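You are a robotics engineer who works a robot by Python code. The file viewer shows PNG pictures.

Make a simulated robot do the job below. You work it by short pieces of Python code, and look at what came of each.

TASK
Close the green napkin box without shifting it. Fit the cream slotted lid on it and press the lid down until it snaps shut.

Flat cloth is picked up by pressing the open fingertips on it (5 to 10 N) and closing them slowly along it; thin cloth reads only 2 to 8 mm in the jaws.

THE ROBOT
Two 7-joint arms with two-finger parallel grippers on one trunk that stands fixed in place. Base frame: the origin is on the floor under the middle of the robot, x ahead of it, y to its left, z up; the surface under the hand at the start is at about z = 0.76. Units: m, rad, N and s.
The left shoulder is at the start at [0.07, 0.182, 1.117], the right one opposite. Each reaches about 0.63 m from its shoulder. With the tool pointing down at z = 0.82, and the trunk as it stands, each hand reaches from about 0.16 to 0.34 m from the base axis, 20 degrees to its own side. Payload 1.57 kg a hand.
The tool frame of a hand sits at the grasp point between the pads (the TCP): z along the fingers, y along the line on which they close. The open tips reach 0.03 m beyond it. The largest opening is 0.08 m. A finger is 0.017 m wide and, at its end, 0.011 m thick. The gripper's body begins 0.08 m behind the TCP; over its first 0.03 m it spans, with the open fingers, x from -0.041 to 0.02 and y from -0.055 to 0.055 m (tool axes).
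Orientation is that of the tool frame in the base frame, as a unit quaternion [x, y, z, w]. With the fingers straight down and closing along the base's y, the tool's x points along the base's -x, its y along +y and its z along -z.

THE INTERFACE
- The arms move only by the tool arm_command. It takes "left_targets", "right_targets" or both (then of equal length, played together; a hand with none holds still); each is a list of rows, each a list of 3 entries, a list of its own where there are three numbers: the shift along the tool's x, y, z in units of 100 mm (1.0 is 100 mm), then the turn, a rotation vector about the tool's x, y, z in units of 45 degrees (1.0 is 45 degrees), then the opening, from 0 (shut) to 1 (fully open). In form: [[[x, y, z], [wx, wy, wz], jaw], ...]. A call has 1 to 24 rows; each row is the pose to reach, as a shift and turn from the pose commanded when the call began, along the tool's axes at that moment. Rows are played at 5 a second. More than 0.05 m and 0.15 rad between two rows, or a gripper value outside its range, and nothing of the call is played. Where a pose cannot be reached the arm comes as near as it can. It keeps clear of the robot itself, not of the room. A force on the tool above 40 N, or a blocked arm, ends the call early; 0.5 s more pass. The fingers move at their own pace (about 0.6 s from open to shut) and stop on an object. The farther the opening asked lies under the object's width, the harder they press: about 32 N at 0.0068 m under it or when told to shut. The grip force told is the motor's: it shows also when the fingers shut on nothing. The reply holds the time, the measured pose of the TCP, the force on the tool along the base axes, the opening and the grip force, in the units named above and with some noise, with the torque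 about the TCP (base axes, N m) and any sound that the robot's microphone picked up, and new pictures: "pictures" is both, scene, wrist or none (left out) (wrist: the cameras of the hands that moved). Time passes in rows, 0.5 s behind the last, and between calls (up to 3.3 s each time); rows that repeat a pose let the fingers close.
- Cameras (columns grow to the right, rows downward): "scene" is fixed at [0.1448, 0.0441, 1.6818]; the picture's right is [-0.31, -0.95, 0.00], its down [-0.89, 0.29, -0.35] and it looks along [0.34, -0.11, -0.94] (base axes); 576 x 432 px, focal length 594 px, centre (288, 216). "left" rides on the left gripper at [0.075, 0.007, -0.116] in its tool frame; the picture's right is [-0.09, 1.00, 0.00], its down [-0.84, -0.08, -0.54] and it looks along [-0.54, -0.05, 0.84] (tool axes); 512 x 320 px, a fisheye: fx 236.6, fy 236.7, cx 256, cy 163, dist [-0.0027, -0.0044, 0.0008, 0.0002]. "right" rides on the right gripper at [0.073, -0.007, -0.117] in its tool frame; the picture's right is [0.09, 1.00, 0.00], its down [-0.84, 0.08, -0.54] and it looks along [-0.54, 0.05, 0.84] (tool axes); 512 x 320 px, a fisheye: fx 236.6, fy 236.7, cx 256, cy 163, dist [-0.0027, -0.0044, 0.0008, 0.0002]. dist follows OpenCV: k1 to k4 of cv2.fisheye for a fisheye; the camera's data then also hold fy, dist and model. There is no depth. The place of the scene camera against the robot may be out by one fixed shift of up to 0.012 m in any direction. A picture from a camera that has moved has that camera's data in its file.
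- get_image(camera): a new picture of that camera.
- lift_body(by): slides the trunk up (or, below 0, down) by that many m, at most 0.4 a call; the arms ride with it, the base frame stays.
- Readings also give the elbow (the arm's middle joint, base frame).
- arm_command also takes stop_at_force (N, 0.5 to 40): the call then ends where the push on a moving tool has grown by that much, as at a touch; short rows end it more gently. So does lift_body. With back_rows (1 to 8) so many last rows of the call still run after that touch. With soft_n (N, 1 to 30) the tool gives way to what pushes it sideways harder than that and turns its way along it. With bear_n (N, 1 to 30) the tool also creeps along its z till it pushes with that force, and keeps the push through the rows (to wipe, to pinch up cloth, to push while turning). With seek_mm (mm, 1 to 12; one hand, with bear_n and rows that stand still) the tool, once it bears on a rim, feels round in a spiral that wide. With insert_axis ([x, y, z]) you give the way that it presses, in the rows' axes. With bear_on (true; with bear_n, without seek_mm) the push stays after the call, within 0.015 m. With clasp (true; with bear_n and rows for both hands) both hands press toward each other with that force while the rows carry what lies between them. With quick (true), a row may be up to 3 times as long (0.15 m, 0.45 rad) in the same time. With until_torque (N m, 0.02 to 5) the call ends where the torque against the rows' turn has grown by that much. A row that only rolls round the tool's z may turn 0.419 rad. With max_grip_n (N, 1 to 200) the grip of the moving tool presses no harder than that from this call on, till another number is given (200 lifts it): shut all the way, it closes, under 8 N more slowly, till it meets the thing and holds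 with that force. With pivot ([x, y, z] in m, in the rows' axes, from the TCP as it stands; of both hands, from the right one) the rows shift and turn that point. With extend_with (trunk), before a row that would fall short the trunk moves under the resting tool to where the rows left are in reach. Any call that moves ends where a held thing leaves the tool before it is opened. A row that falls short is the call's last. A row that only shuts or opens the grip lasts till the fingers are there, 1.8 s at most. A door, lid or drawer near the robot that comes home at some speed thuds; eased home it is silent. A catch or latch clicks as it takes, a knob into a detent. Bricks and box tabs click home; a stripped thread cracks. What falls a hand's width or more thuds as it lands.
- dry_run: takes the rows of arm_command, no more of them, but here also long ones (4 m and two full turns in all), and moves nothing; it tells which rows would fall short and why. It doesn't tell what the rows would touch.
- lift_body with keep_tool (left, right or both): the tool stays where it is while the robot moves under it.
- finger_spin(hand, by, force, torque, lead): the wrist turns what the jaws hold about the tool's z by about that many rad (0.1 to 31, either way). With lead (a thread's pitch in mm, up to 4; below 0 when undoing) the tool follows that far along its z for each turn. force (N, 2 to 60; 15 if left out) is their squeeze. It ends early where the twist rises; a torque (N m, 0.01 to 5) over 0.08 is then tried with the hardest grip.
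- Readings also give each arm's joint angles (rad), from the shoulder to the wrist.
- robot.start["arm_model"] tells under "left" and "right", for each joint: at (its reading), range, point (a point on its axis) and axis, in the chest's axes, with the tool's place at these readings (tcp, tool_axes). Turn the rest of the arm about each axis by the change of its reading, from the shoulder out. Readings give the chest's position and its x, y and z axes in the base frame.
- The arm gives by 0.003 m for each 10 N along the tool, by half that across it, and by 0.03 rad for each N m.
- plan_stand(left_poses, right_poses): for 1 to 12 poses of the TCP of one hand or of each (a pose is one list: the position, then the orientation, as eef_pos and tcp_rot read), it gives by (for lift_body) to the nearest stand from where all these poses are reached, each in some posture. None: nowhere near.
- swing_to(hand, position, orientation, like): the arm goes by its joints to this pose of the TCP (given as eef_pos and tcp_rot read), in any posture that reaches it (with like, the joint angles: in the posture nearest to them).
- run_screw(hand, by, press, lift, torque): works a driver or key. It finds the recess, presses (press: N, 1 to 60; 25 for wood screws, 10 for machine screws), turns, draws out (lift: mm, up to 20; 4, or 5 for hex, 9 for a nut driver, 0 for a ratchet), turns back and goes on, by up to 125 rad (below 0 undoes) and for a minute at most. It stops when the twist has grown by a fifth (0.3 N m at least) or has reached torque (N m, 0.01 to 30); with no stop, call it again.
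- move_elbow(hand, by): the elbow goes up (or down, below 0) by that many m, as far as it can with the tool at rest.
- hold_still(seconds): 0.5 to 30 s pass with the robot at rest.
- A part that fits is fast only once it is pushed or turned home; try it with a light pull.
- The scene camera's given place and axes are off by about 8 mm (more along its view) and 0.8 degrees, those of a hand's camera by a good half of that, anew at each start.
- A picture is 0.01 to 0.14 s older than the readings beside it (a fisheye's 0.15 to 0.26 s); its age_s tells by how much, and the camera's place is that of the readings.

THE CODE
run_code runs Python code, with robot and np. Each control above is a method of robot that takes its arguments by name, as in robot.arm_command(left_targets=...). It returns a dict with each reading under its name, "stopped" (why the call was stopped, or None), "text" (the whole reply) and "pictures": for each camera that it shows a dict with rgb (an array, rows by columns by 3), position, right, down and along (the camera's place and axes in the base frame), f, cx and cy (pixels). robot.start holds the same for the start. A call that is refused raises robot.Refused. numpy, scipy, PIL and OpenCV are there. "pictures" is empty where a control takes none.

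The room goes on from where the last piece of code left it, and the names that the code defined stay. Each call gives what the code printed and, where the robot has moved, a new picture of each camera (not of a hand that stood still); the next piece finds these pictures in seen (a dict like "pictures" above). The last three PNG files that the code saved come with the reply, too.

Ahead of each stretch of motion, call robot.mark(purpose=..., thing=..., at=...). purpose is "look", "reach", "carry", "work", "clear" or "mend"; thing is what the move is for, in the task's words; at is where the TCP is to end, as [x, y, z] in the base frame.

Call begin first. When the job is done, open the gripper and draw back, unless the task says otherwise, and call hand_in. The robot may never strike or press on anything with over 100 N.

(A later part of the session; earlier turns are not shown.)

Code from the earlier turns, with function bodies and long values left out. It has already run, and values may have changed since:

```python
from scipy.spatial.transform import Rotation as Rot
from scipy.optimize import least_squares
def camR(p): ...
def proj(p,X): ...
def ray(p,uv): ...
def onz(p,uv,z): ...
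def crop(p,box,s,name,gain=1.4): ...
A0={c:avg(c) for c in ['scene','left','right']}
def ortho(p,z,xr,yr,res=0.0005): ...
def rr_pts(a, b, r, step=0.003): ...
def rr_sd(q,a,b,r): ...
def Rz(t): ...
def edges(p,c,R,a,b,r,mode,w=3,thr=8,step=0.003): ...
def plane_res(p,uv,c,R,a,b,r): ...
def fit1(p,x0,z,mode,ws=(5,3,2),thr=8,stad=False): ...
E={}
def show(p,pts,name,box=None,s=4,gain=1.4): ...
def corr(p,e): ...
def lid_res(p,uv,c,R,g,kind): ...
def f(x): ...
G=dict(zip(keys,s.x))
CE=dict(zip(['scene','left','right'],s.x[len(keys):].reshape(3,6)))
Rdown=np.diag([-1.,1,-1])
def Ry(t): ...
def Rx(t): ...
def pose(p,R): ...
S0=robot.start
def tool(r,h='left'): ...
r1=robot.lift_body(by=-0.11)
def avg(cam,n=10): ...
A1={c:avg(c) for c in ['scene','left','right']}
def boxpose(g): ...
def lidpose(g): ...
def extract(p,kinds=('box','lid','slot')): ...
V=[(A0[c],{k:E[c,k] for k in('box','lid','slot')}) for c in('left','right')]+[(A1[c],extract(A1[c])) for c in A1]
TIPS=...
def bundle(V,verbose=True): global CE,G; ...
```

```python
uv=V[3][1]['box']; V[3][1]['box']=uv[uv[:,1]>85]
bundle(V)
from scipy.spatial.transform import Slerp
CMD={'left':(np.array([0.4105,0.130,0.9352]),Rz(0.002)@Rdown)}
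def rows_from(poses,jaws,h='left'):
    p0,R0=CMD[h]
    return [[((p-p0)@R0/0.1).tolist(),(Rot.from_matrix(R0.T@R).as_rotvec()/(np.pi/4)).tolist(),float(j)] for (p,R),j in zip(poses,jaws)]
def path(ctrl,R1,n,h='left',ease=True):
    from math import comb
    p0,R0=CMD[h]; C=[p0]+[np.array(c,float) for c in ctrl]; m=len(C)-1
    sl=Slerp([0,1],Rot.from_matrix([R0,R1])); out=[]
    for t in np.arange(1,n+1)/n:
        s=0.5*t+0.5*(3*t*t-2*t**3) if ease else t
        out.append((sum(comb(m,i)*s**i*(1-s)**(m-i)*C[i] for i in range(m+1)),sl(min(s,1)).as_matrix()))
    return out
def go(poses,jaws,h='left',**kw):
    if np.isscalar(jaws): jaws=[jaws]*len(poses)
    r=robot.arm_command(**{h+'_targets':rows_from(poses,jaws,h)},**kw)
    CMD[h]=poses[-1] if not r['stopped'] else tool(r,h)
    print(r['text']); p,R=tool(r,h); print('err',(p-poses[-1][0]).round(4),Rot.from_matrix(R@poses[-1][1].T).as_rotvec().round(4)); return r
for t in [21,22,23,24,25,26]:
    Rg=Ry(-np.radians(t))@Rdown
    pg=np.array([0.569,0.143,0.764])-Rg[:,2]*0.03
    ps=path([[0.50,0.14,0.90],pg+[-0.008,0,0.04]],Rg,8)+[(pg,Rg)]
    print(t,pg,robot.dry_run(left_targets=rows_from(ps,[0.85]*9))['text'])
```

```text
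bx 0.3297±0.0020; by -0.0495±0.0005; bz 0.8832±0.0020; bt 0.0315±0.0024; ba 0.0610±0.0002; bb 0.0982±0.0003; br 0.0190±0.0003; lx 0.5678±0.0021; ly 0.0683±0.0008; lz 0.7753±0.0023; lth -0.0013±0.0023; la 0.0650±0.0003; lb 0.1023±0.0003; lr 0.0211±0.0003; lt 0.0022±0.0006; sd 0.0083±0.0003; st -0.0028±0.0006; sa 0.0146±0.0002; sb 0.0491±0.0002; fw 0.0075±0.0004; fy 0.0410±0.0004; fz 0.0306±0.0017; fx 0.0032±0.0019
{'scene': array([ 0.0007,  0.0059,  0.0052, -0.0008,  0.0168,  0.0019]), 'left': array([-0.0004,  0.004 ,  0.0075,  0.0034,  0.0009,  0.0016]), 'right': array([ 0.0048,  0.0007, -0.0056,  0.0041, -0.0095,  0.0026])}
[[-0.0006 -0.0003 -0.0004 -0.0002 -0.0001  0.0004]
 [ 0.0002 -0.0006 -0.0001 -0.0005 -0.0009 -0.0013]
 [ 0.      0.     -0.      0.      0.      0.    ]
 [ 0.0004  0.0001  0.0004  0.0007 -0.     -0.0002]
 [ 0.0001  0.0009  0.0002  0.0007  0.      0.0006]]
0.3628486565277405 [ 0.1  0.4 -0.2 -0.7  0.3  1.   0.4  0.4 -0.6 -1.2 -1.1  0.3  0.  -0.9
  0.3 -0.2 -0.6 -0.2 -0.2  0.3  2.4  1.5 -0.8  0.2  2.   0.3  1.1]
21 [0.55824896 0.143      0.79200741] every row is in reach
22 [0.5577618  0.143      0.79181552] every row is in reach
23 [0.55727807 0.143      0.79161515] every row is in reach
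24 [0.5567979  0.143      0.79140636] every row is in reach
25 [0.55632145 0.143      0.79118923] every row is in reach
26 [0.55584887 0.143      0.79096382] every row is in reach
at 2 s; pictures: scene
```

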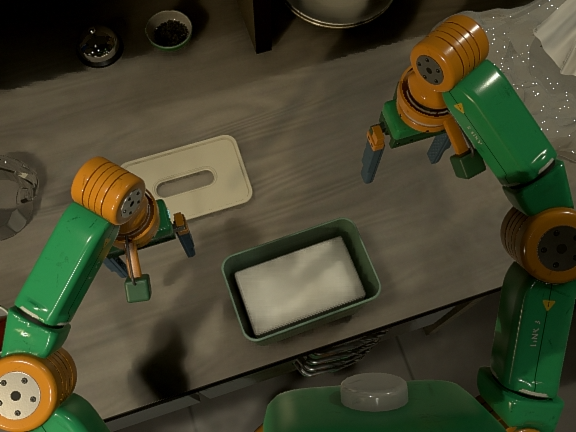

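```python
for t in [14,17,19,20,21,23]:
    Rg=Ry(-np.radians(t))@Rdown
    pg=np.array([0.569,0.143,0.764])-Rg[:,2]*0.03
    Rb=Rz(0.033)@Rg; pb=np.array([0.329,0.025,0.875])-Rb[:,2]*0.03
    ps=path([[0.50,0.14,0.90],pg+[-0.008,0,0.04]],Rg,8)+[(pg,Rg),(pg+[-0.02,0,0.08],Rg),(pg+[-0.06,0,0.16],Rg),(pb+[0,0,.05],Rb),(pb,Rb)]
    print(t,pg,robot.dry_run(left_targets=rows_from(ps,[0.85]*len(ps)))['text'])
for yaw in (90,-90):
  for t in [0,4,8]:
    Rg=Ry(-np.radians(t))@Rz(np.radians(yaw))@Rdown
    pg=np.array([0.528,0.085,0.764])-Rg[:,2]*0.03
    ps=path([[0.46,0.14,0.85],pg],Rg,4)
    print(yaw,t,robot.dry_run(left_targets=rows_from(ps,[0.85]*len(ps)))['text'])
```

```text
14 [0.56174234 0.143      0.79310887] left hand would fall short: row 7, 8, 9, 10 (row 7: the arm is stretched; short by 0.02 m and 0.035 rad; another posture of the arm reaches the last pose; with extend_with the robot looks for a place from which the rows are in reach)
17 [0.56022885 0.143      0.79268914] left hand would fall short: row 9 (row 9: the arm is stretched; short by 0.027 m and 0.0 rad; another posture of the arm reaches the last pose; with extend_with the robot looks for a place from which the rows are in reach)
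19 [0.55923296 0.143      0.79236556] every row is in reach
20 [0.5587394  0.143      0.79219078] every row is in reach
21 [0.55824896 0.143      0.79200741] every row is in reach
23 [0.55727807 0.143      0.79161515] every row is in reach
90 0 left hand would fall short: row 3, 4 (row 3: the arm is stretched; short by 0.021 m and 0.175 rad; no clear posture reaches the last pose from here; it does with the tool turned by [0.0, -0.524, 0.0] rad about the base axes; with extend_with the robot looks for a place from which the rows are in reach)
90 4 left hand would fall short: row 4 (row 4: the arm is stretched; short by 0.041 m and 0.314 rad; no clear posture reaches the last pose from here; it does with the tool turned by [0.0, -0.524, 0.0] rad about the base axes; with extend_with the robot looks for a place from which the rows are in reach)
90 8 left hand would fall short: row 4 (row 4: the arm is stretched; short by 0.017 m and 0.14 rad; no clear posture reaches the last pose from here; it does with the tool turned by [0.0, -0.262, 0.0] rad about the base axes; with extend_with the robot looks for a place from which the rows are in reach)
-90 0 left hand would fall short: row 2, 3, 4 (row 2: joint 7 at its end (1 is at the shoulder); short by 0.027 m and 0.227 rad; no clear posture reaches the last pose from here; it does with the tool turned by [0.0, -0.524, 0.0] rad about the base axes; with extend_with the robot looks for a place from which the rows are in reach)
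-90 4 left hand would fall short: row 2, 3, 4 (row 2: joint 7 at its end (1 is at the shoulder); short by 0.024 m and 0.209 rad; no clear posture reaches the last pose from here; it does with the tool turned by [0.0, -0.524, 0.0] rad about the base axes; with extend_with the robot looks for a place from which the rows are in reach)
-90 8 left hand would fall short: row 2, 3, 4 (row 2: joint 7 at its end (1 is at the shoulder); short by 0.02 m and 0.175 rad; no clear posture reaches the last pose from here; it does with the tool turned by [0.0, -0.262, 0.0] rad about the base axes; with extend_with the robot looks for a place from which the rows are in reach)
at 2 s; pictures: scene
```

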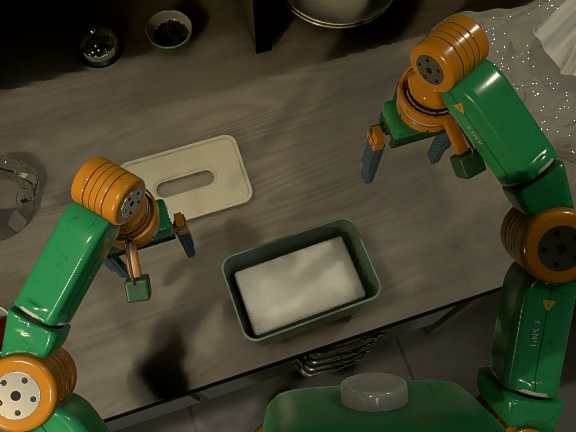

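```python
Rg=Ry(-np.radians(22))@Rdown
pg=np.array([0.570,0.143,0.764])-Rg[:,2]*0.03
robot.mark(purpose='reach',thing='cream slotted lid',at=pg.tolist())
ps=path([[0.51,0.14,0.90],pg+[-0.006,0,0.035]],Rg,9)
r2=go(ps,np.linspace(1,0.875,10)[1:])
A2={c:avg(c) for c in ['scene','left','right']}
crop(A2['left'],(0,0,512,320),3,'a.png',1.2)
crop(A2['right'],(330,130,450,230),10,'b.png',1.3)
crop(A2['scene'],(90,100,270,245),7,'c.png',1.4)
```

```text
t: 5.0
left_eef_pos: [0.5504, 0.1437, 0.8258]
left_tcp_rot: [0.0, 0.981, -0.001, 0.193]
left_wrist_force: [0.2, 0.8, 1.0]
left_torque: [0.02, 0.03, 0.01]
left_finger_gap: 0.0699
left_finger_force: 0.0
left_joint angles: [1.641, 0.318, -1.653, 0.86, -1.689, 1.234, -2.566]
left_elbow: [0.2844, 0.2271, 1.0207]
right_eef_pos: [0.4078, -0.2043, 1.0151]
right_tcp_rot: [0.001, 1.0, 0.001, 0.0]
right_wrist_force: [-0.6, -0.3, 0.2]
right_torque: [0.01, 0.0, 0.02]
right_finger_gap: 0.0799
right_finger_force: 0.2
right_joint angles: [2.25, 0.464, -1.81, 0.873, -1.145, 2.011, -2.709]
right_elbow: [0.2307, -0.2596, 1.1325]
left joints allow a turn about the tool's z of: [0.349, -5.585]
trunk travel left (down, up): [-0.645, 0.295]
chest position: [0.0036, -0.0007, 1.0091]
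chest axes: [[1.0, 0.0, -0.0035], [0.0, 1.0, 0.0002], [0.0035, -0.0002, 1.0]]
err [-0.0024  0.0007 -0.001 ] [-0.002  -0.0045 -0.0004]
at 5 s; pictures: scene, left, a.png, b.png, c.png
```

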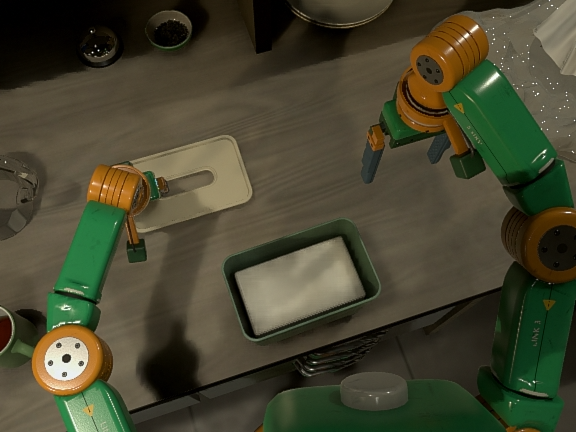

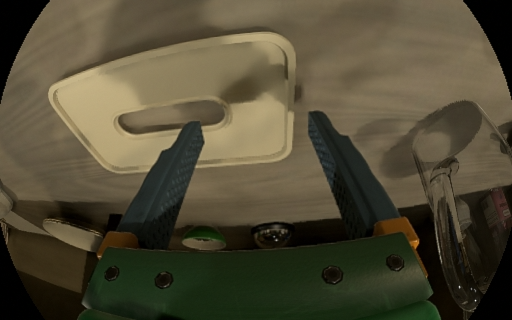

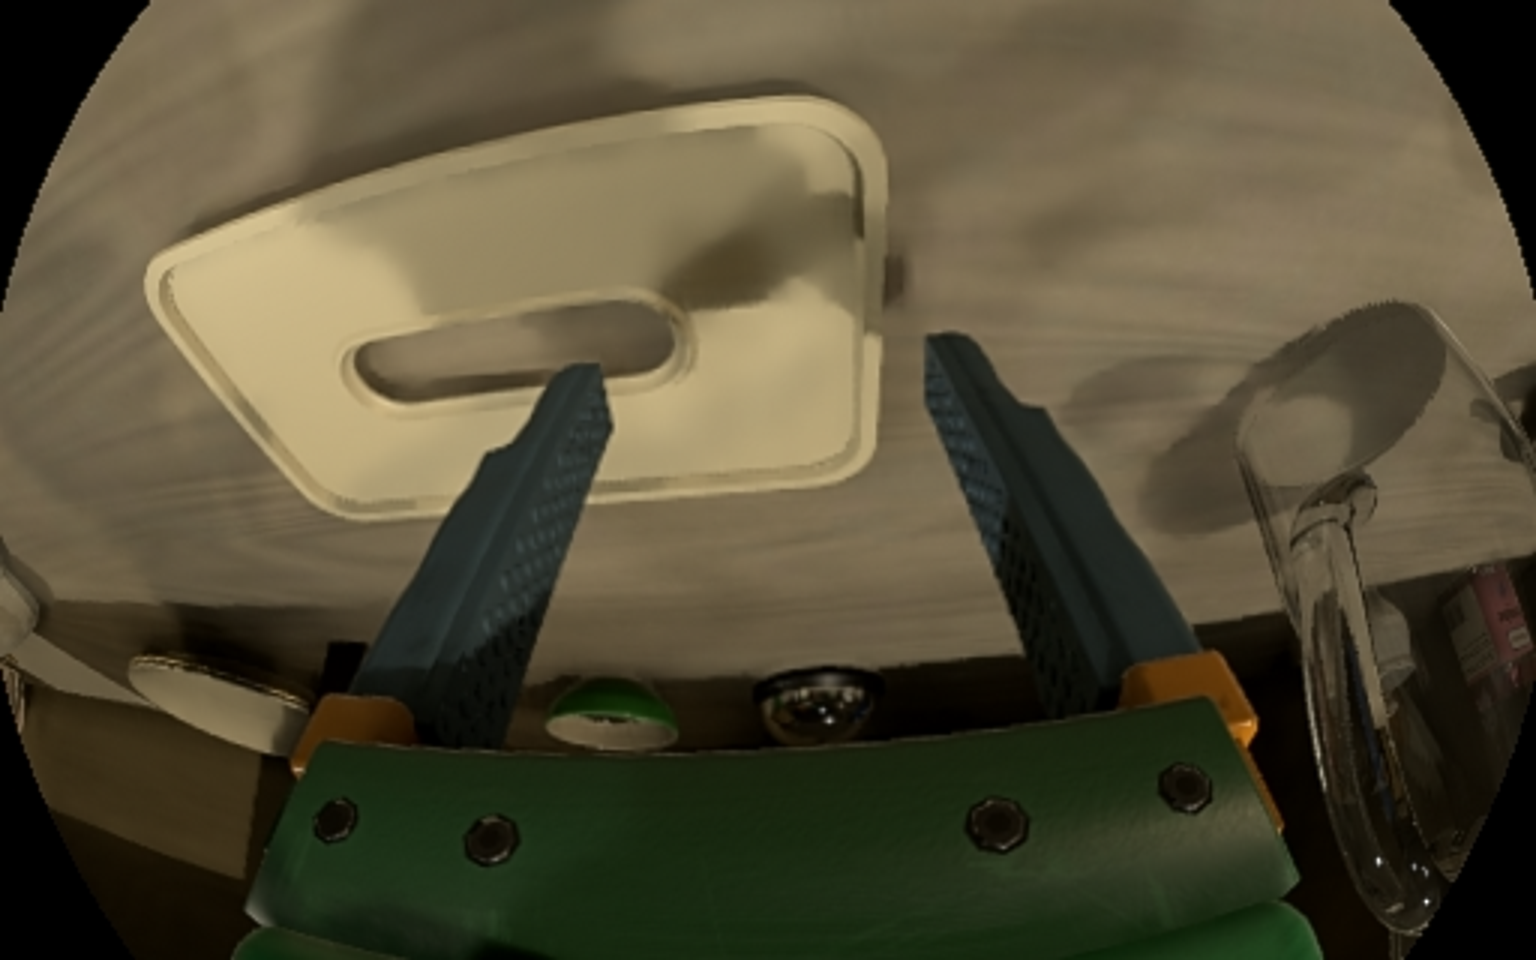

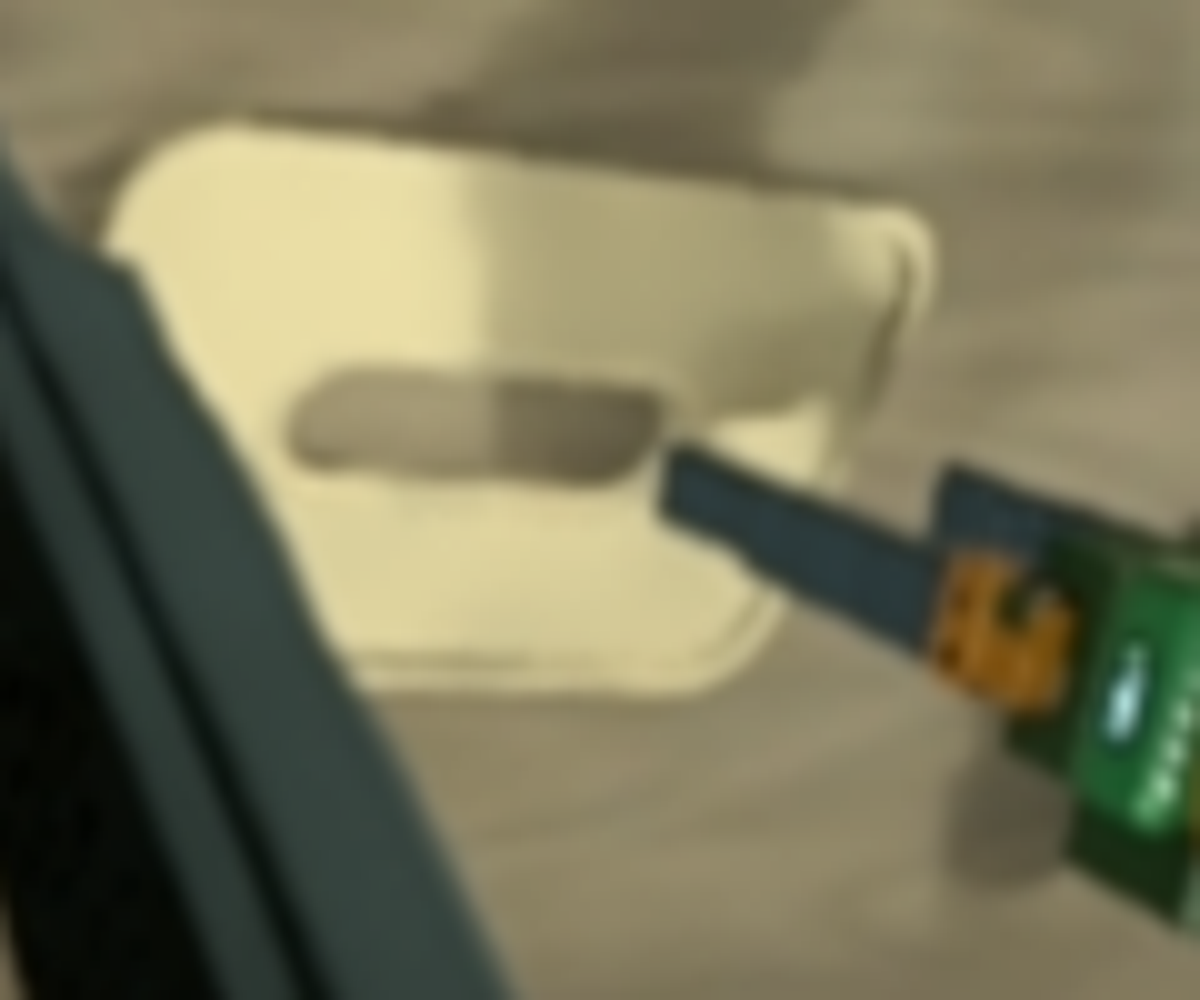

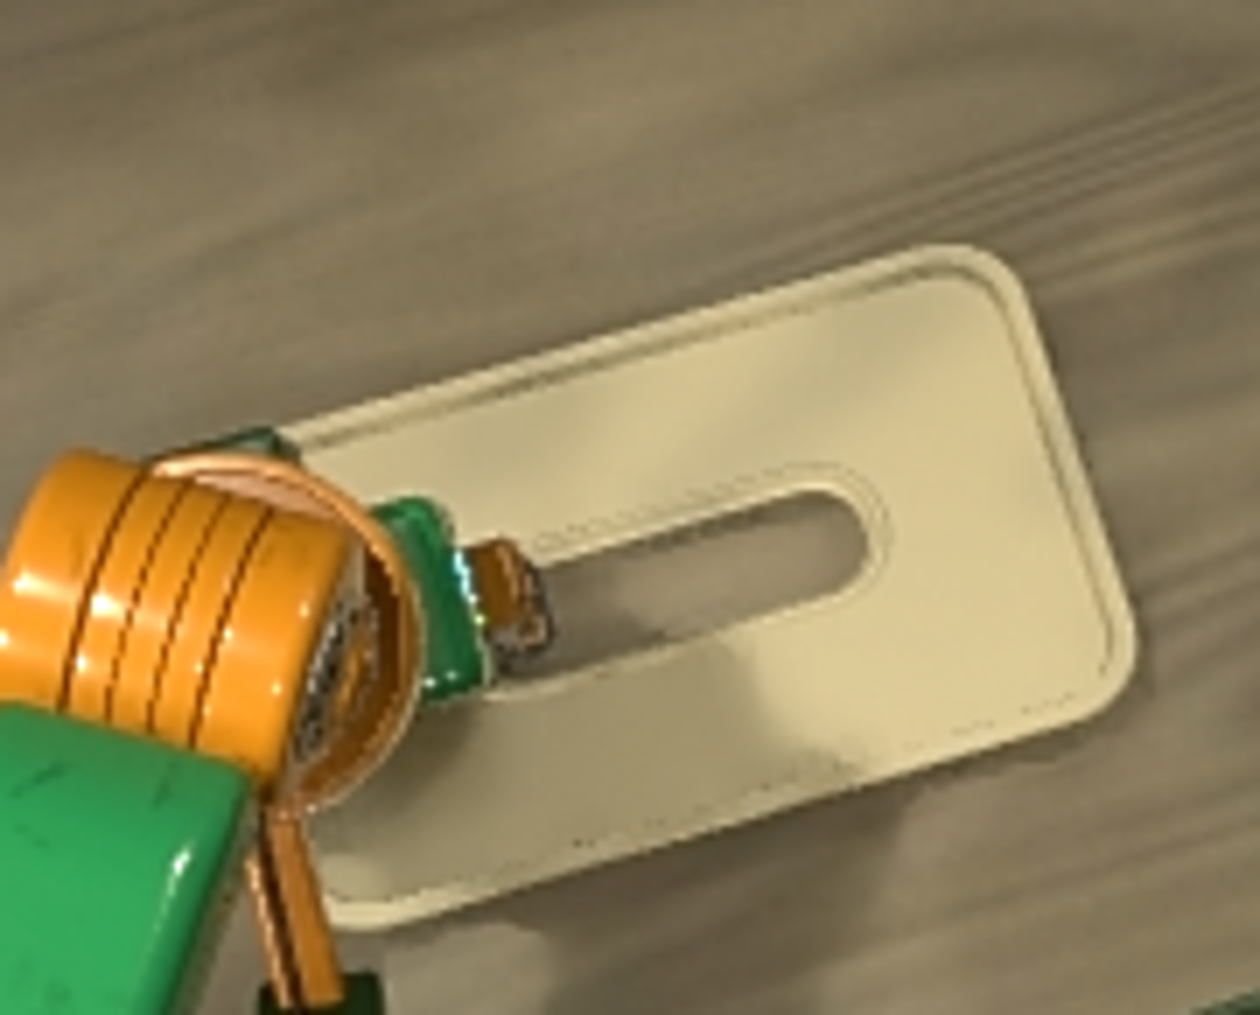

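```python
V.append((A2['left'],extract(A2['left'],('lid','slot'))))
bundle(V)
show(A2['left'],list(V[-1][1].values()),'a.png',(35,20,335,190),5,1.3)
crop(A2['left'],(170,20,320,180),8,'b.png',1.5)
p0,R0=tool(r2)
T=np.array([[1,1,1],[-1,1,1],[1,-1,1],[-1,-1,1]])*[G['fw'],0.036,G['fz']]+[G['fx'],0,0]
print(p0+T@R0.T)
show(A2['right'],[proj(corr(A2['right'],CE['right']),p0+T@R0.T)],'c.png',(370,150,450,210),14)
```

```text
left lid [ 0.5668  0.0712 -0.0032  0.0653  0.1014  0.0206] 185 0.28
left slot [ 0.5668  0.0712 -0.0055  0.0136  0.0482  0.0146] 67 0.24
bx 0.3304±0.0017; by -0.0496±0.0005; bz 0.8823±0.0016; bt 0.0340±0.0021; ba 0.0611±0.0001; bb 0.0984±0.0002; br 0.0191±0.0003; lx 0.5688±0.0016; ly 0.0691±0.0006; lz 0.7735±0.0016; lth 0.0014±0.0021; la 0.0654±0.0002; lb 0.1026±0.0003; lr 0.0211±0.0003; lt 0.0015±0.0005; sd 0.0073±0.0003; st -0.0017±0.0005; sa 0.0144±0.0002; sb 0.0491±0.0002; fw 0.0075±0.0004; fy 0.0410±0.0004; fz 0.0308±0.0015; fx 0.0026±0.0016
{'scene': array([ 0.001 ,  0.006 ,  0.0048, -0.0003,  0.0159, -0.0003]), 'left': array([-0.0004,  0.0042,  0.0081,  0.0033,  0.0016, -0.0013]), 'right': array([ 0.0049,  0.0014, -0.0051,  0.0041, -0.0096,  0.0003])}
[[-0.0003 -0.0006 -0.0005 -0.0001  0.0007  0.0011]
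 [ 0.0003 -0.0005 -0.0002 -0.0007 -0.0008 -0.0015]
 [ 0.     -0.     -0.      0.      0.     -0.    ]
 [ 0.0007 -0.0001  0.0005  0.0012  0.0008  0.0004]
 [ 0.0001  0.001   0.0003  0.0007 -0.0001  0.0003]
 [-0.0007  0.0002 -0.     -0.0003 -0.0017 -0.0015]]
0.369864422099292 [ 0.2  0.7 -0.1 -0.4  0.3  1.   0.4  0.5 -0.6 -1.4 -1.1  0.1  0.1 -1.3
  0.3 -0.6 -0.6  0.  -0.1  0.5  2.4  1.8 -0.7  0.5  2.   0.4  0.9]
[[0.55271645 0.17963553 0.79337438]
 [0.56657527 0.17964132 0.79904705]
 [0.55268865 0.10763568 0.7935157 ]
 [0.56654746 0.10764146 0.79918837]]
at 5 s; pictures: a.png, b.png, c.png
```

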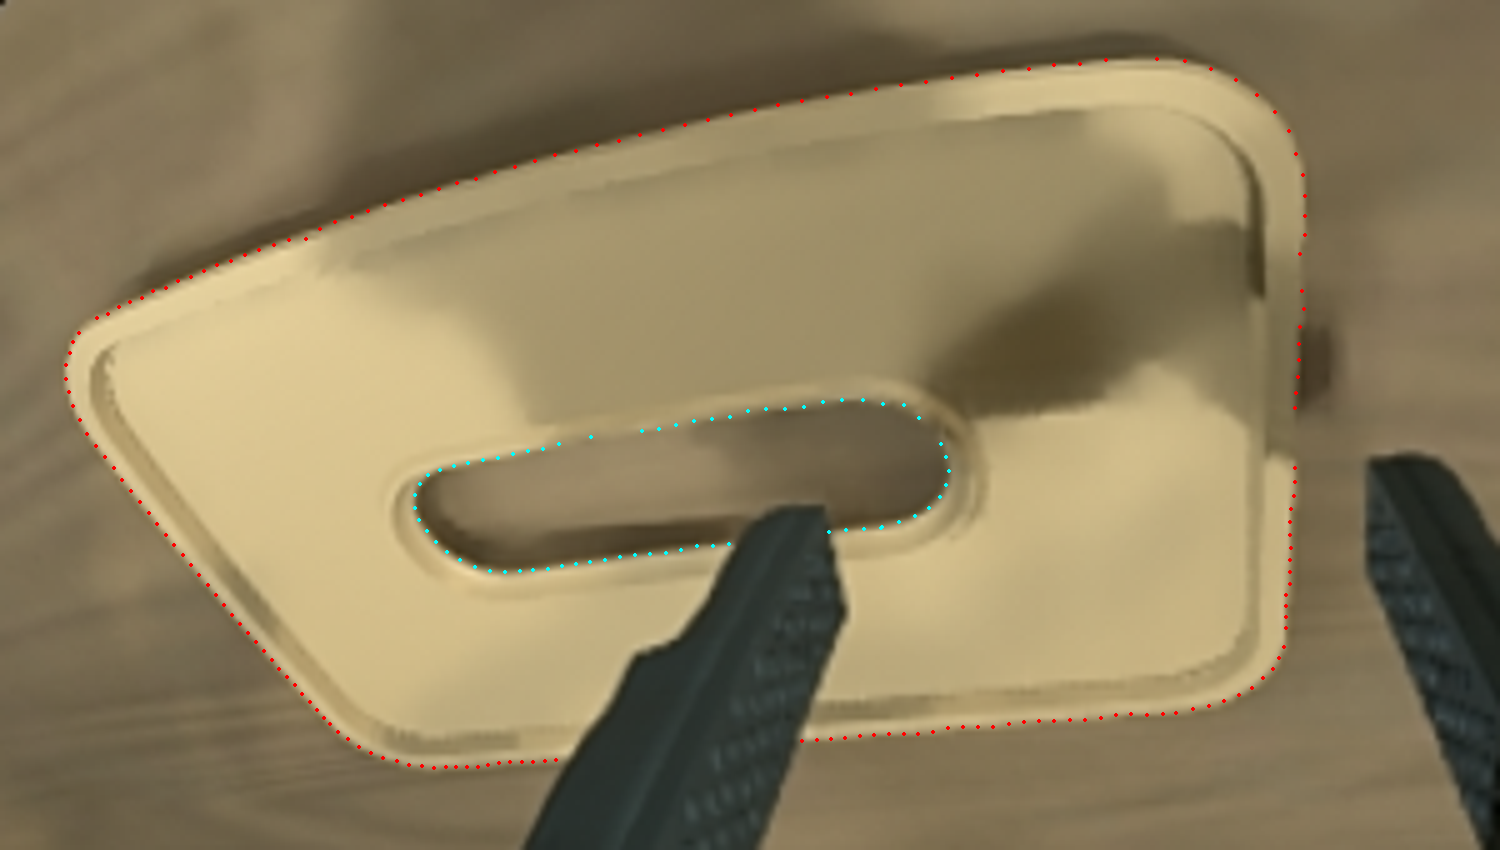

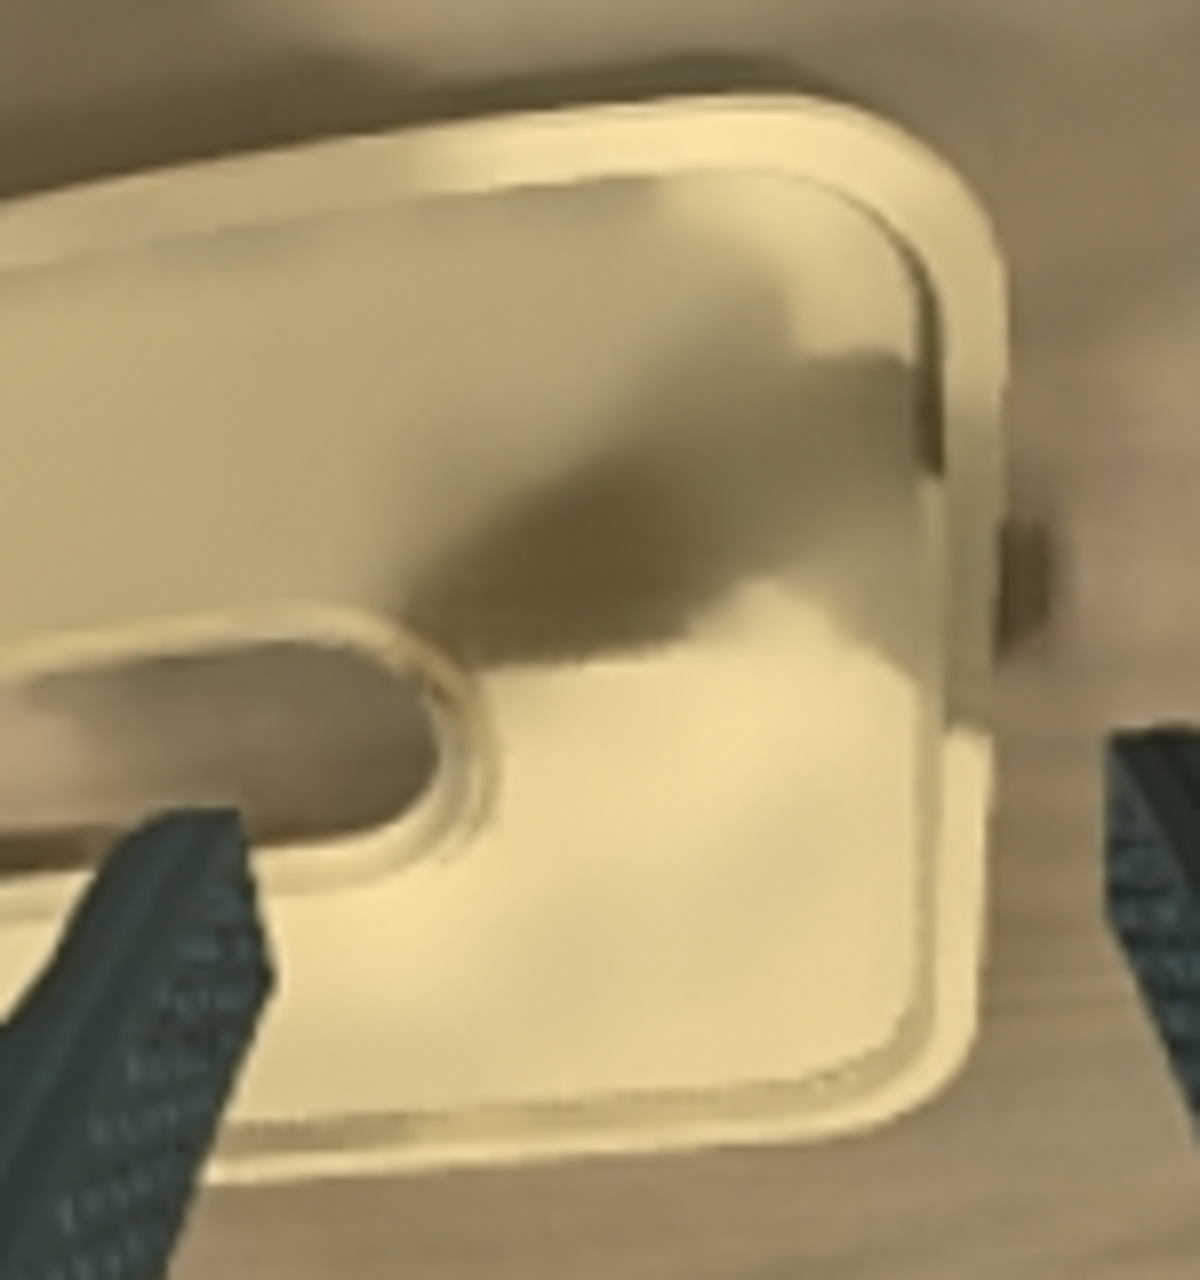

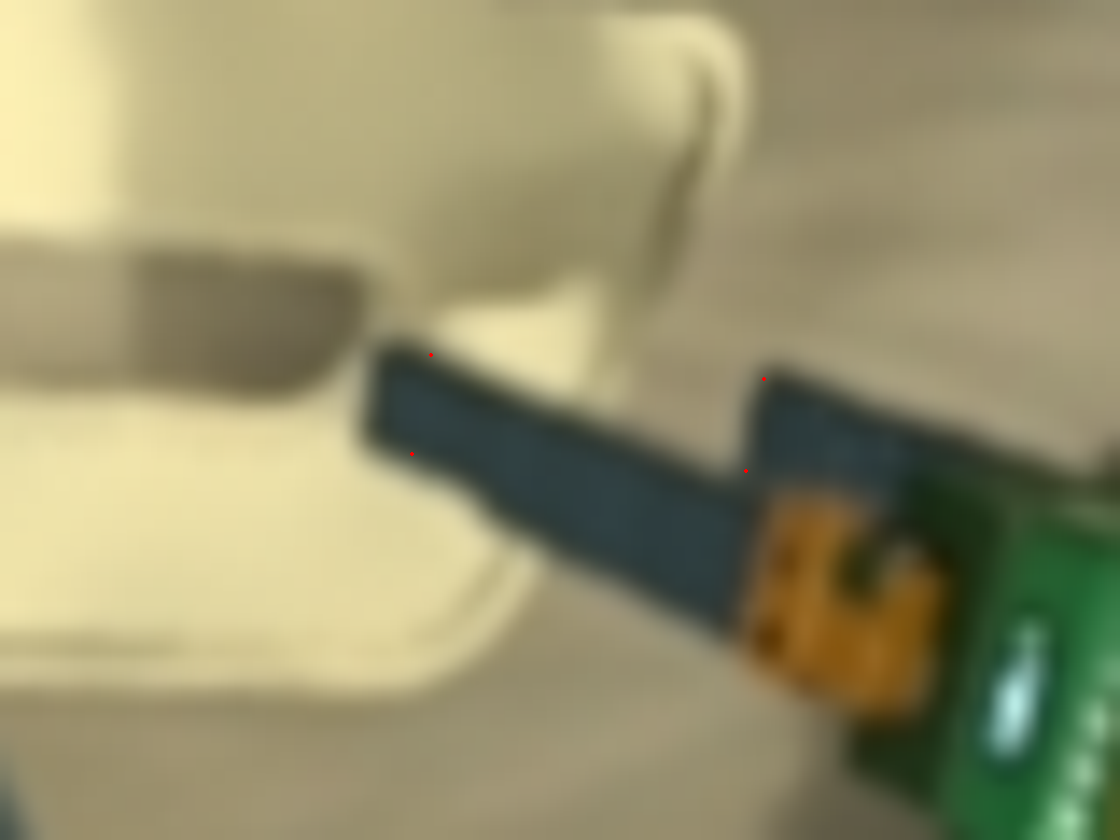

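```python
robot.mark(purpose='reach',thing='cream slotted lid',at=[0.562,0.144,0.792])
ps=[(np.array(p),Rg) for p in [[0.5565,0.1433,0.819],[0.560,0.1437,0.810],[0.562,0.144,0.802],[0.5625,0.144,0.798]]]+[(np.array([0.5625,0.144,z]),Rg) for z in np.arange(0.796,0.785,-0.0015)]
print(robot.dry_run(left_targets=rows_from(ps,[0.875]*len(ps)))['text'])
r3=go(ps,0.875,stop_at_force=3.5)
A3={c:avg(c) for c in ['left','right']}
crop(A3['left'],(20,40,360,240),4,'a.png',1.4)
crop(A3['right'],(330,130,450,230),10,'b.png',1.3)
```

```text
every row is in reach
t: 8.2
left_eef_pos: [0.561, 0.144, 0.7902]
left_tcp_rot: [0.001, 0.981, -0.001, 0.193]
left_wrist_force: [0.3, -0.1, 1.0]
left_torque: [0.02, -0.01, 0.03]
left_finger_gap: 0.0699
left_finger_force: 0.2
left_joint angles: [1.546, 0.229, -1.656, 0.667, -1.691, 1.145, -2.662]
left_elbow: [0.2859, 0.2101, 0.9985]
right_eef_pos: [0.4077, -0.2046, 1.0149]
right_tcp_rot: [0.001, 1.0, 0.001, 0.0]
right_wrist_force: [0.0, 0.5, 0.7]
right_torque: [-0.03, 0.03, -0.01]
right_finger_gap: 0.0799
right_finger_force: 0.2
right_joint angles: [2.248, 0.464, -1.812, 0.871, -1.145, 2.011, -2.71]
right_elbow: [0.2307, -0.2596, 1.1325]
left joints allow a turn about the tool's z of: [0.349, -5.585]
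trunk travel left (down, up): [-0.645, 0.295]
chest position: [0.0033, -0.001, 1.0091]
chest axes: [[1.0, 0.0, -0.0032], [0.0, 1.0, 0.0005], [0.0032, -0.0005, 1.0]]
stopped in row 11 (left hand): the force on the tool changed by as much as was asked; the commanded pose now lies on the row's line, as far along as the tool got
err [-0.0015  0.      0.0047] [-0.0016 -0.0045 -0.0023]
at 8 s; pictures: scene, left, a.png, b.png
```

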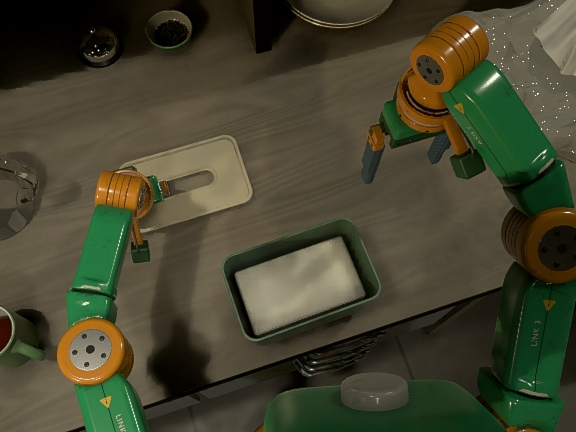

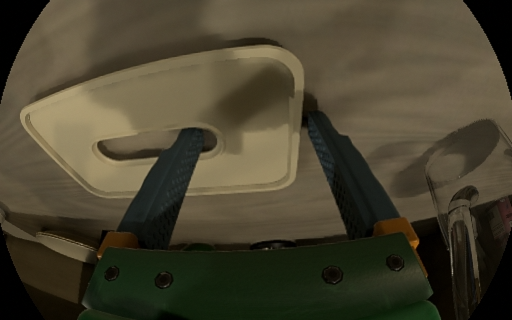

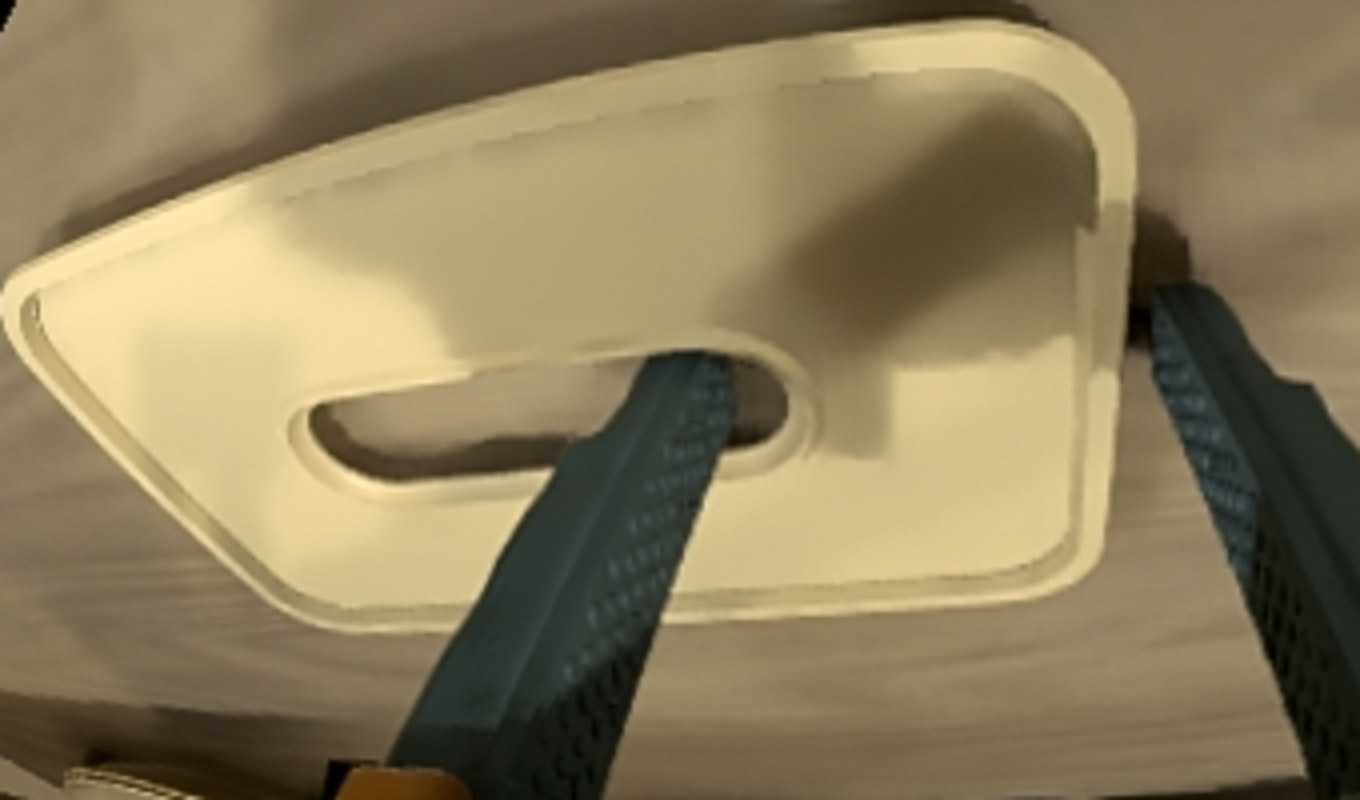

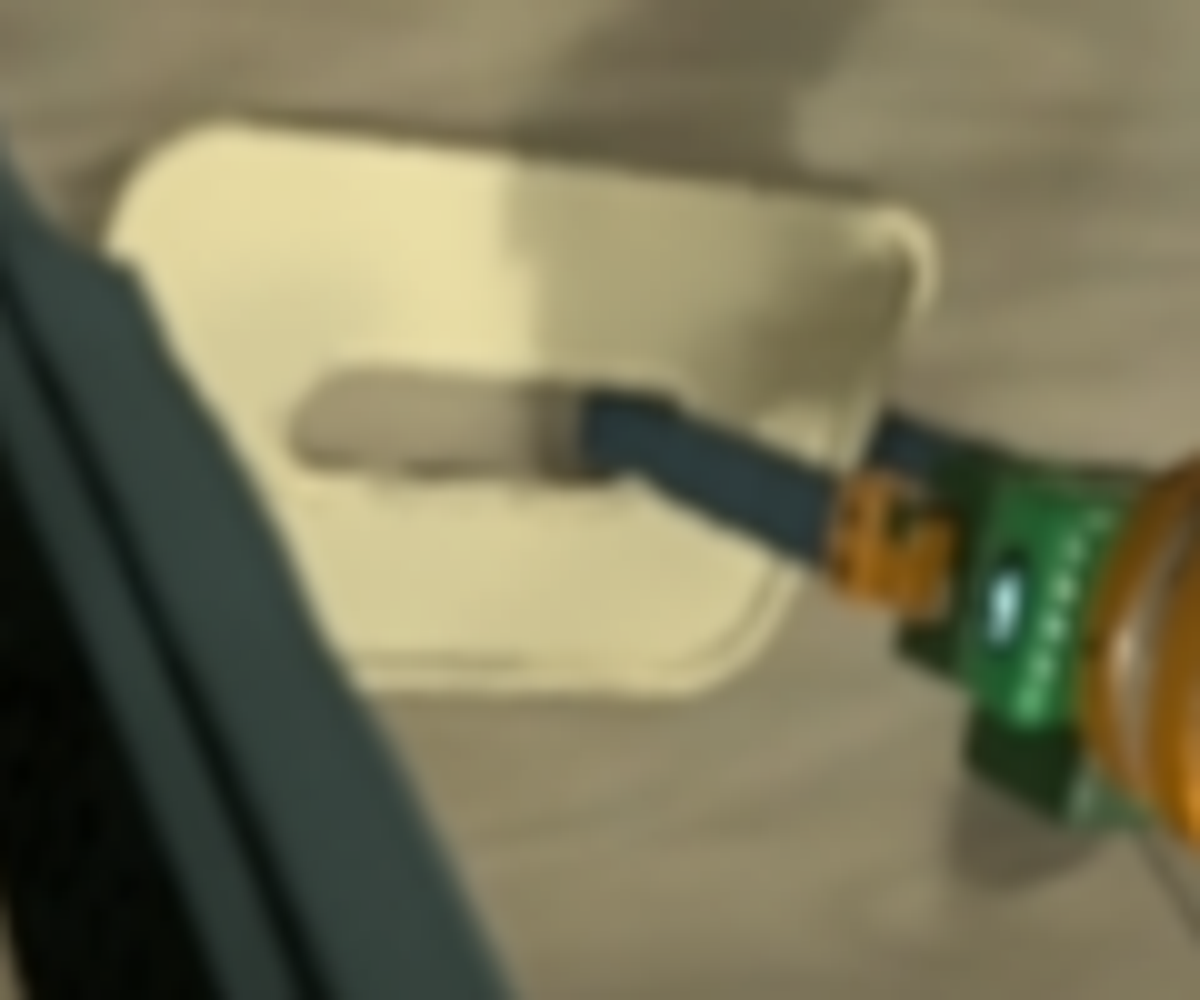

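```python
V.append((A3['left'],extract(A3['left'],('lid','slot'))))
bundle(V)
CMD['left']=(np.array([0.5625,0.144,0.7905]),Rg)
r4=go([CMD['left']]*2,0.5,max_grip_n=24)
A4={c:avg(c) for c in ['left','right']}
crop(A4['left'],(10,30,360,240),4,'a.png',1.4)
crop(A4['right'],(330,130,450,230),10,'b.png',1.3)
```

```text
left lid [ 5.701e-01  7.000e-02 -5.000e-04  6.510e-02  1.014e-01  2.040e-02] 184 0.26
left slot [ 0.5705  0.0704 -0.0022  0.0131  0.048   0.0144] 47 0.29
bx 0.3310±0.0016; by -0.0496±0.0005; bz 0.8831±0.0014; bt 0.0339±0.0020; ba 0.0612±0.0001; bb 0.0985±0.0002; br 0.0191±0.0003; lx 0.5701±0.0015; ly 0.0691±0.0005; lz 0.7740±0.0015; lth 0.0013±0.0020; la 0.0657±0.0002; lb 0.1028±0.0002; lr 0.0211±0.0003; lt 0.0011±0.0005; sd 0.0070±0.0002; st -0.0016±0.0004; sa 0.0144±0.0001; sb 0.0492±0.0002; fw 0.0075±0.0004; fy 0.0411±0.0004; fz 0.0298±0.0014; fx 0.0021±0.0016
{'scene': array([0.0007, 0.006 , 0.0029, 0.0009, 0.0161, 0.0001]), 'left': array([-0.0001,  0.0051,  0.0071,  0.0025,  0.0011, -0.0015]), 'right': array([ 0.005 ,  0.0025, -0.0064,  0.0035, -0.0111, -0.0001])}
[[-0.0002 -0.0005 -0.0005 -0.0001  0.0009  0.0014]
 [ 0.0003 -0.0004 -0.0002 -0.0008 -0.0008 -0.0014]
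 [ 0.     -0.     -0.      0.      0.      0.    ]
 [ 0.0007  0.      0.0009  0.0014  0.001   0.0007]
 [-0.      0.0011  0.0004  0.0007 -0.0003  0.0002]
 [-0.0007  0.0004  0.0012  0.     -0.0008 -0.0012]
 [ 0.0001 -0.0004 -0.0016 -0.0004 -0.0011 -0.001 ]]
0.37924583899199316 [ 0.1  0.8 -0.2 -0.4  0.1  1.1  0.3  0.5 -0.6 -1.4 -1.1  0.   0.2 -1.3
  0.4 -0.7 -0.8  0.1 -0.3  0.5  2.3  1.7 -0.7  0.5  2.2 -0.1  0.7]
t: 9.4
left_eef_pos: [0.5614, 0.1444, 0.7921]
left_tcp_rot: [0.001, 0.982, -0.002, 0.19]
left_wrist_force: [-0.6, -0.4, 1.7]
left_mean force: [0.14, 0.57, 1.23]
left_torque: [-0.04, -0.02, -0.03]
left_finger_gap: 0.0564
left_finger_force: 22.1
left_joint angles: [1.546, 0.216, -1.653, 0.644, -1.686, 1.148, -2.674]
left_elbow: [0.2893, 0.2058, 0.9998]
right_eef_pos: [0.4077, -0.2046, 1.015]
right_tcp_rot: [0.001, 1.0, 0.001, 0.0]
right_wrist_force: [-0.6, 0.2, -0.1]
right_mean force: [0.03, -0.13, -0.33]
right_torque: [-0.02, -0.02, 0.0]
right_finger_gap: 0.0799
right_finger_force: 0.0
right_joint angles: [2.25, 0.464, -1.812, 0.873, -1.145, 2.011, -2.709]
right_elbow: [0.2307, -0.2596, 1.1325]
left joints allow a turn about the tool's z of: [0.349, -5.585]
trunk travel left (down, up): [-0.645, 0.295]
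chest position: [0.0034, -0.0009, 1.0091]
chest axes: [[1.0, 0.0, -0.0032], [0.0, 1.0, 0.0004], [0.0032, -0.0004, 1.0]]
err [-0.0011  0.0004  0.0016] [-0.0035  0.0017 -0.0027]
at 9 s; pictures: scene, left, a.png, b.png
```

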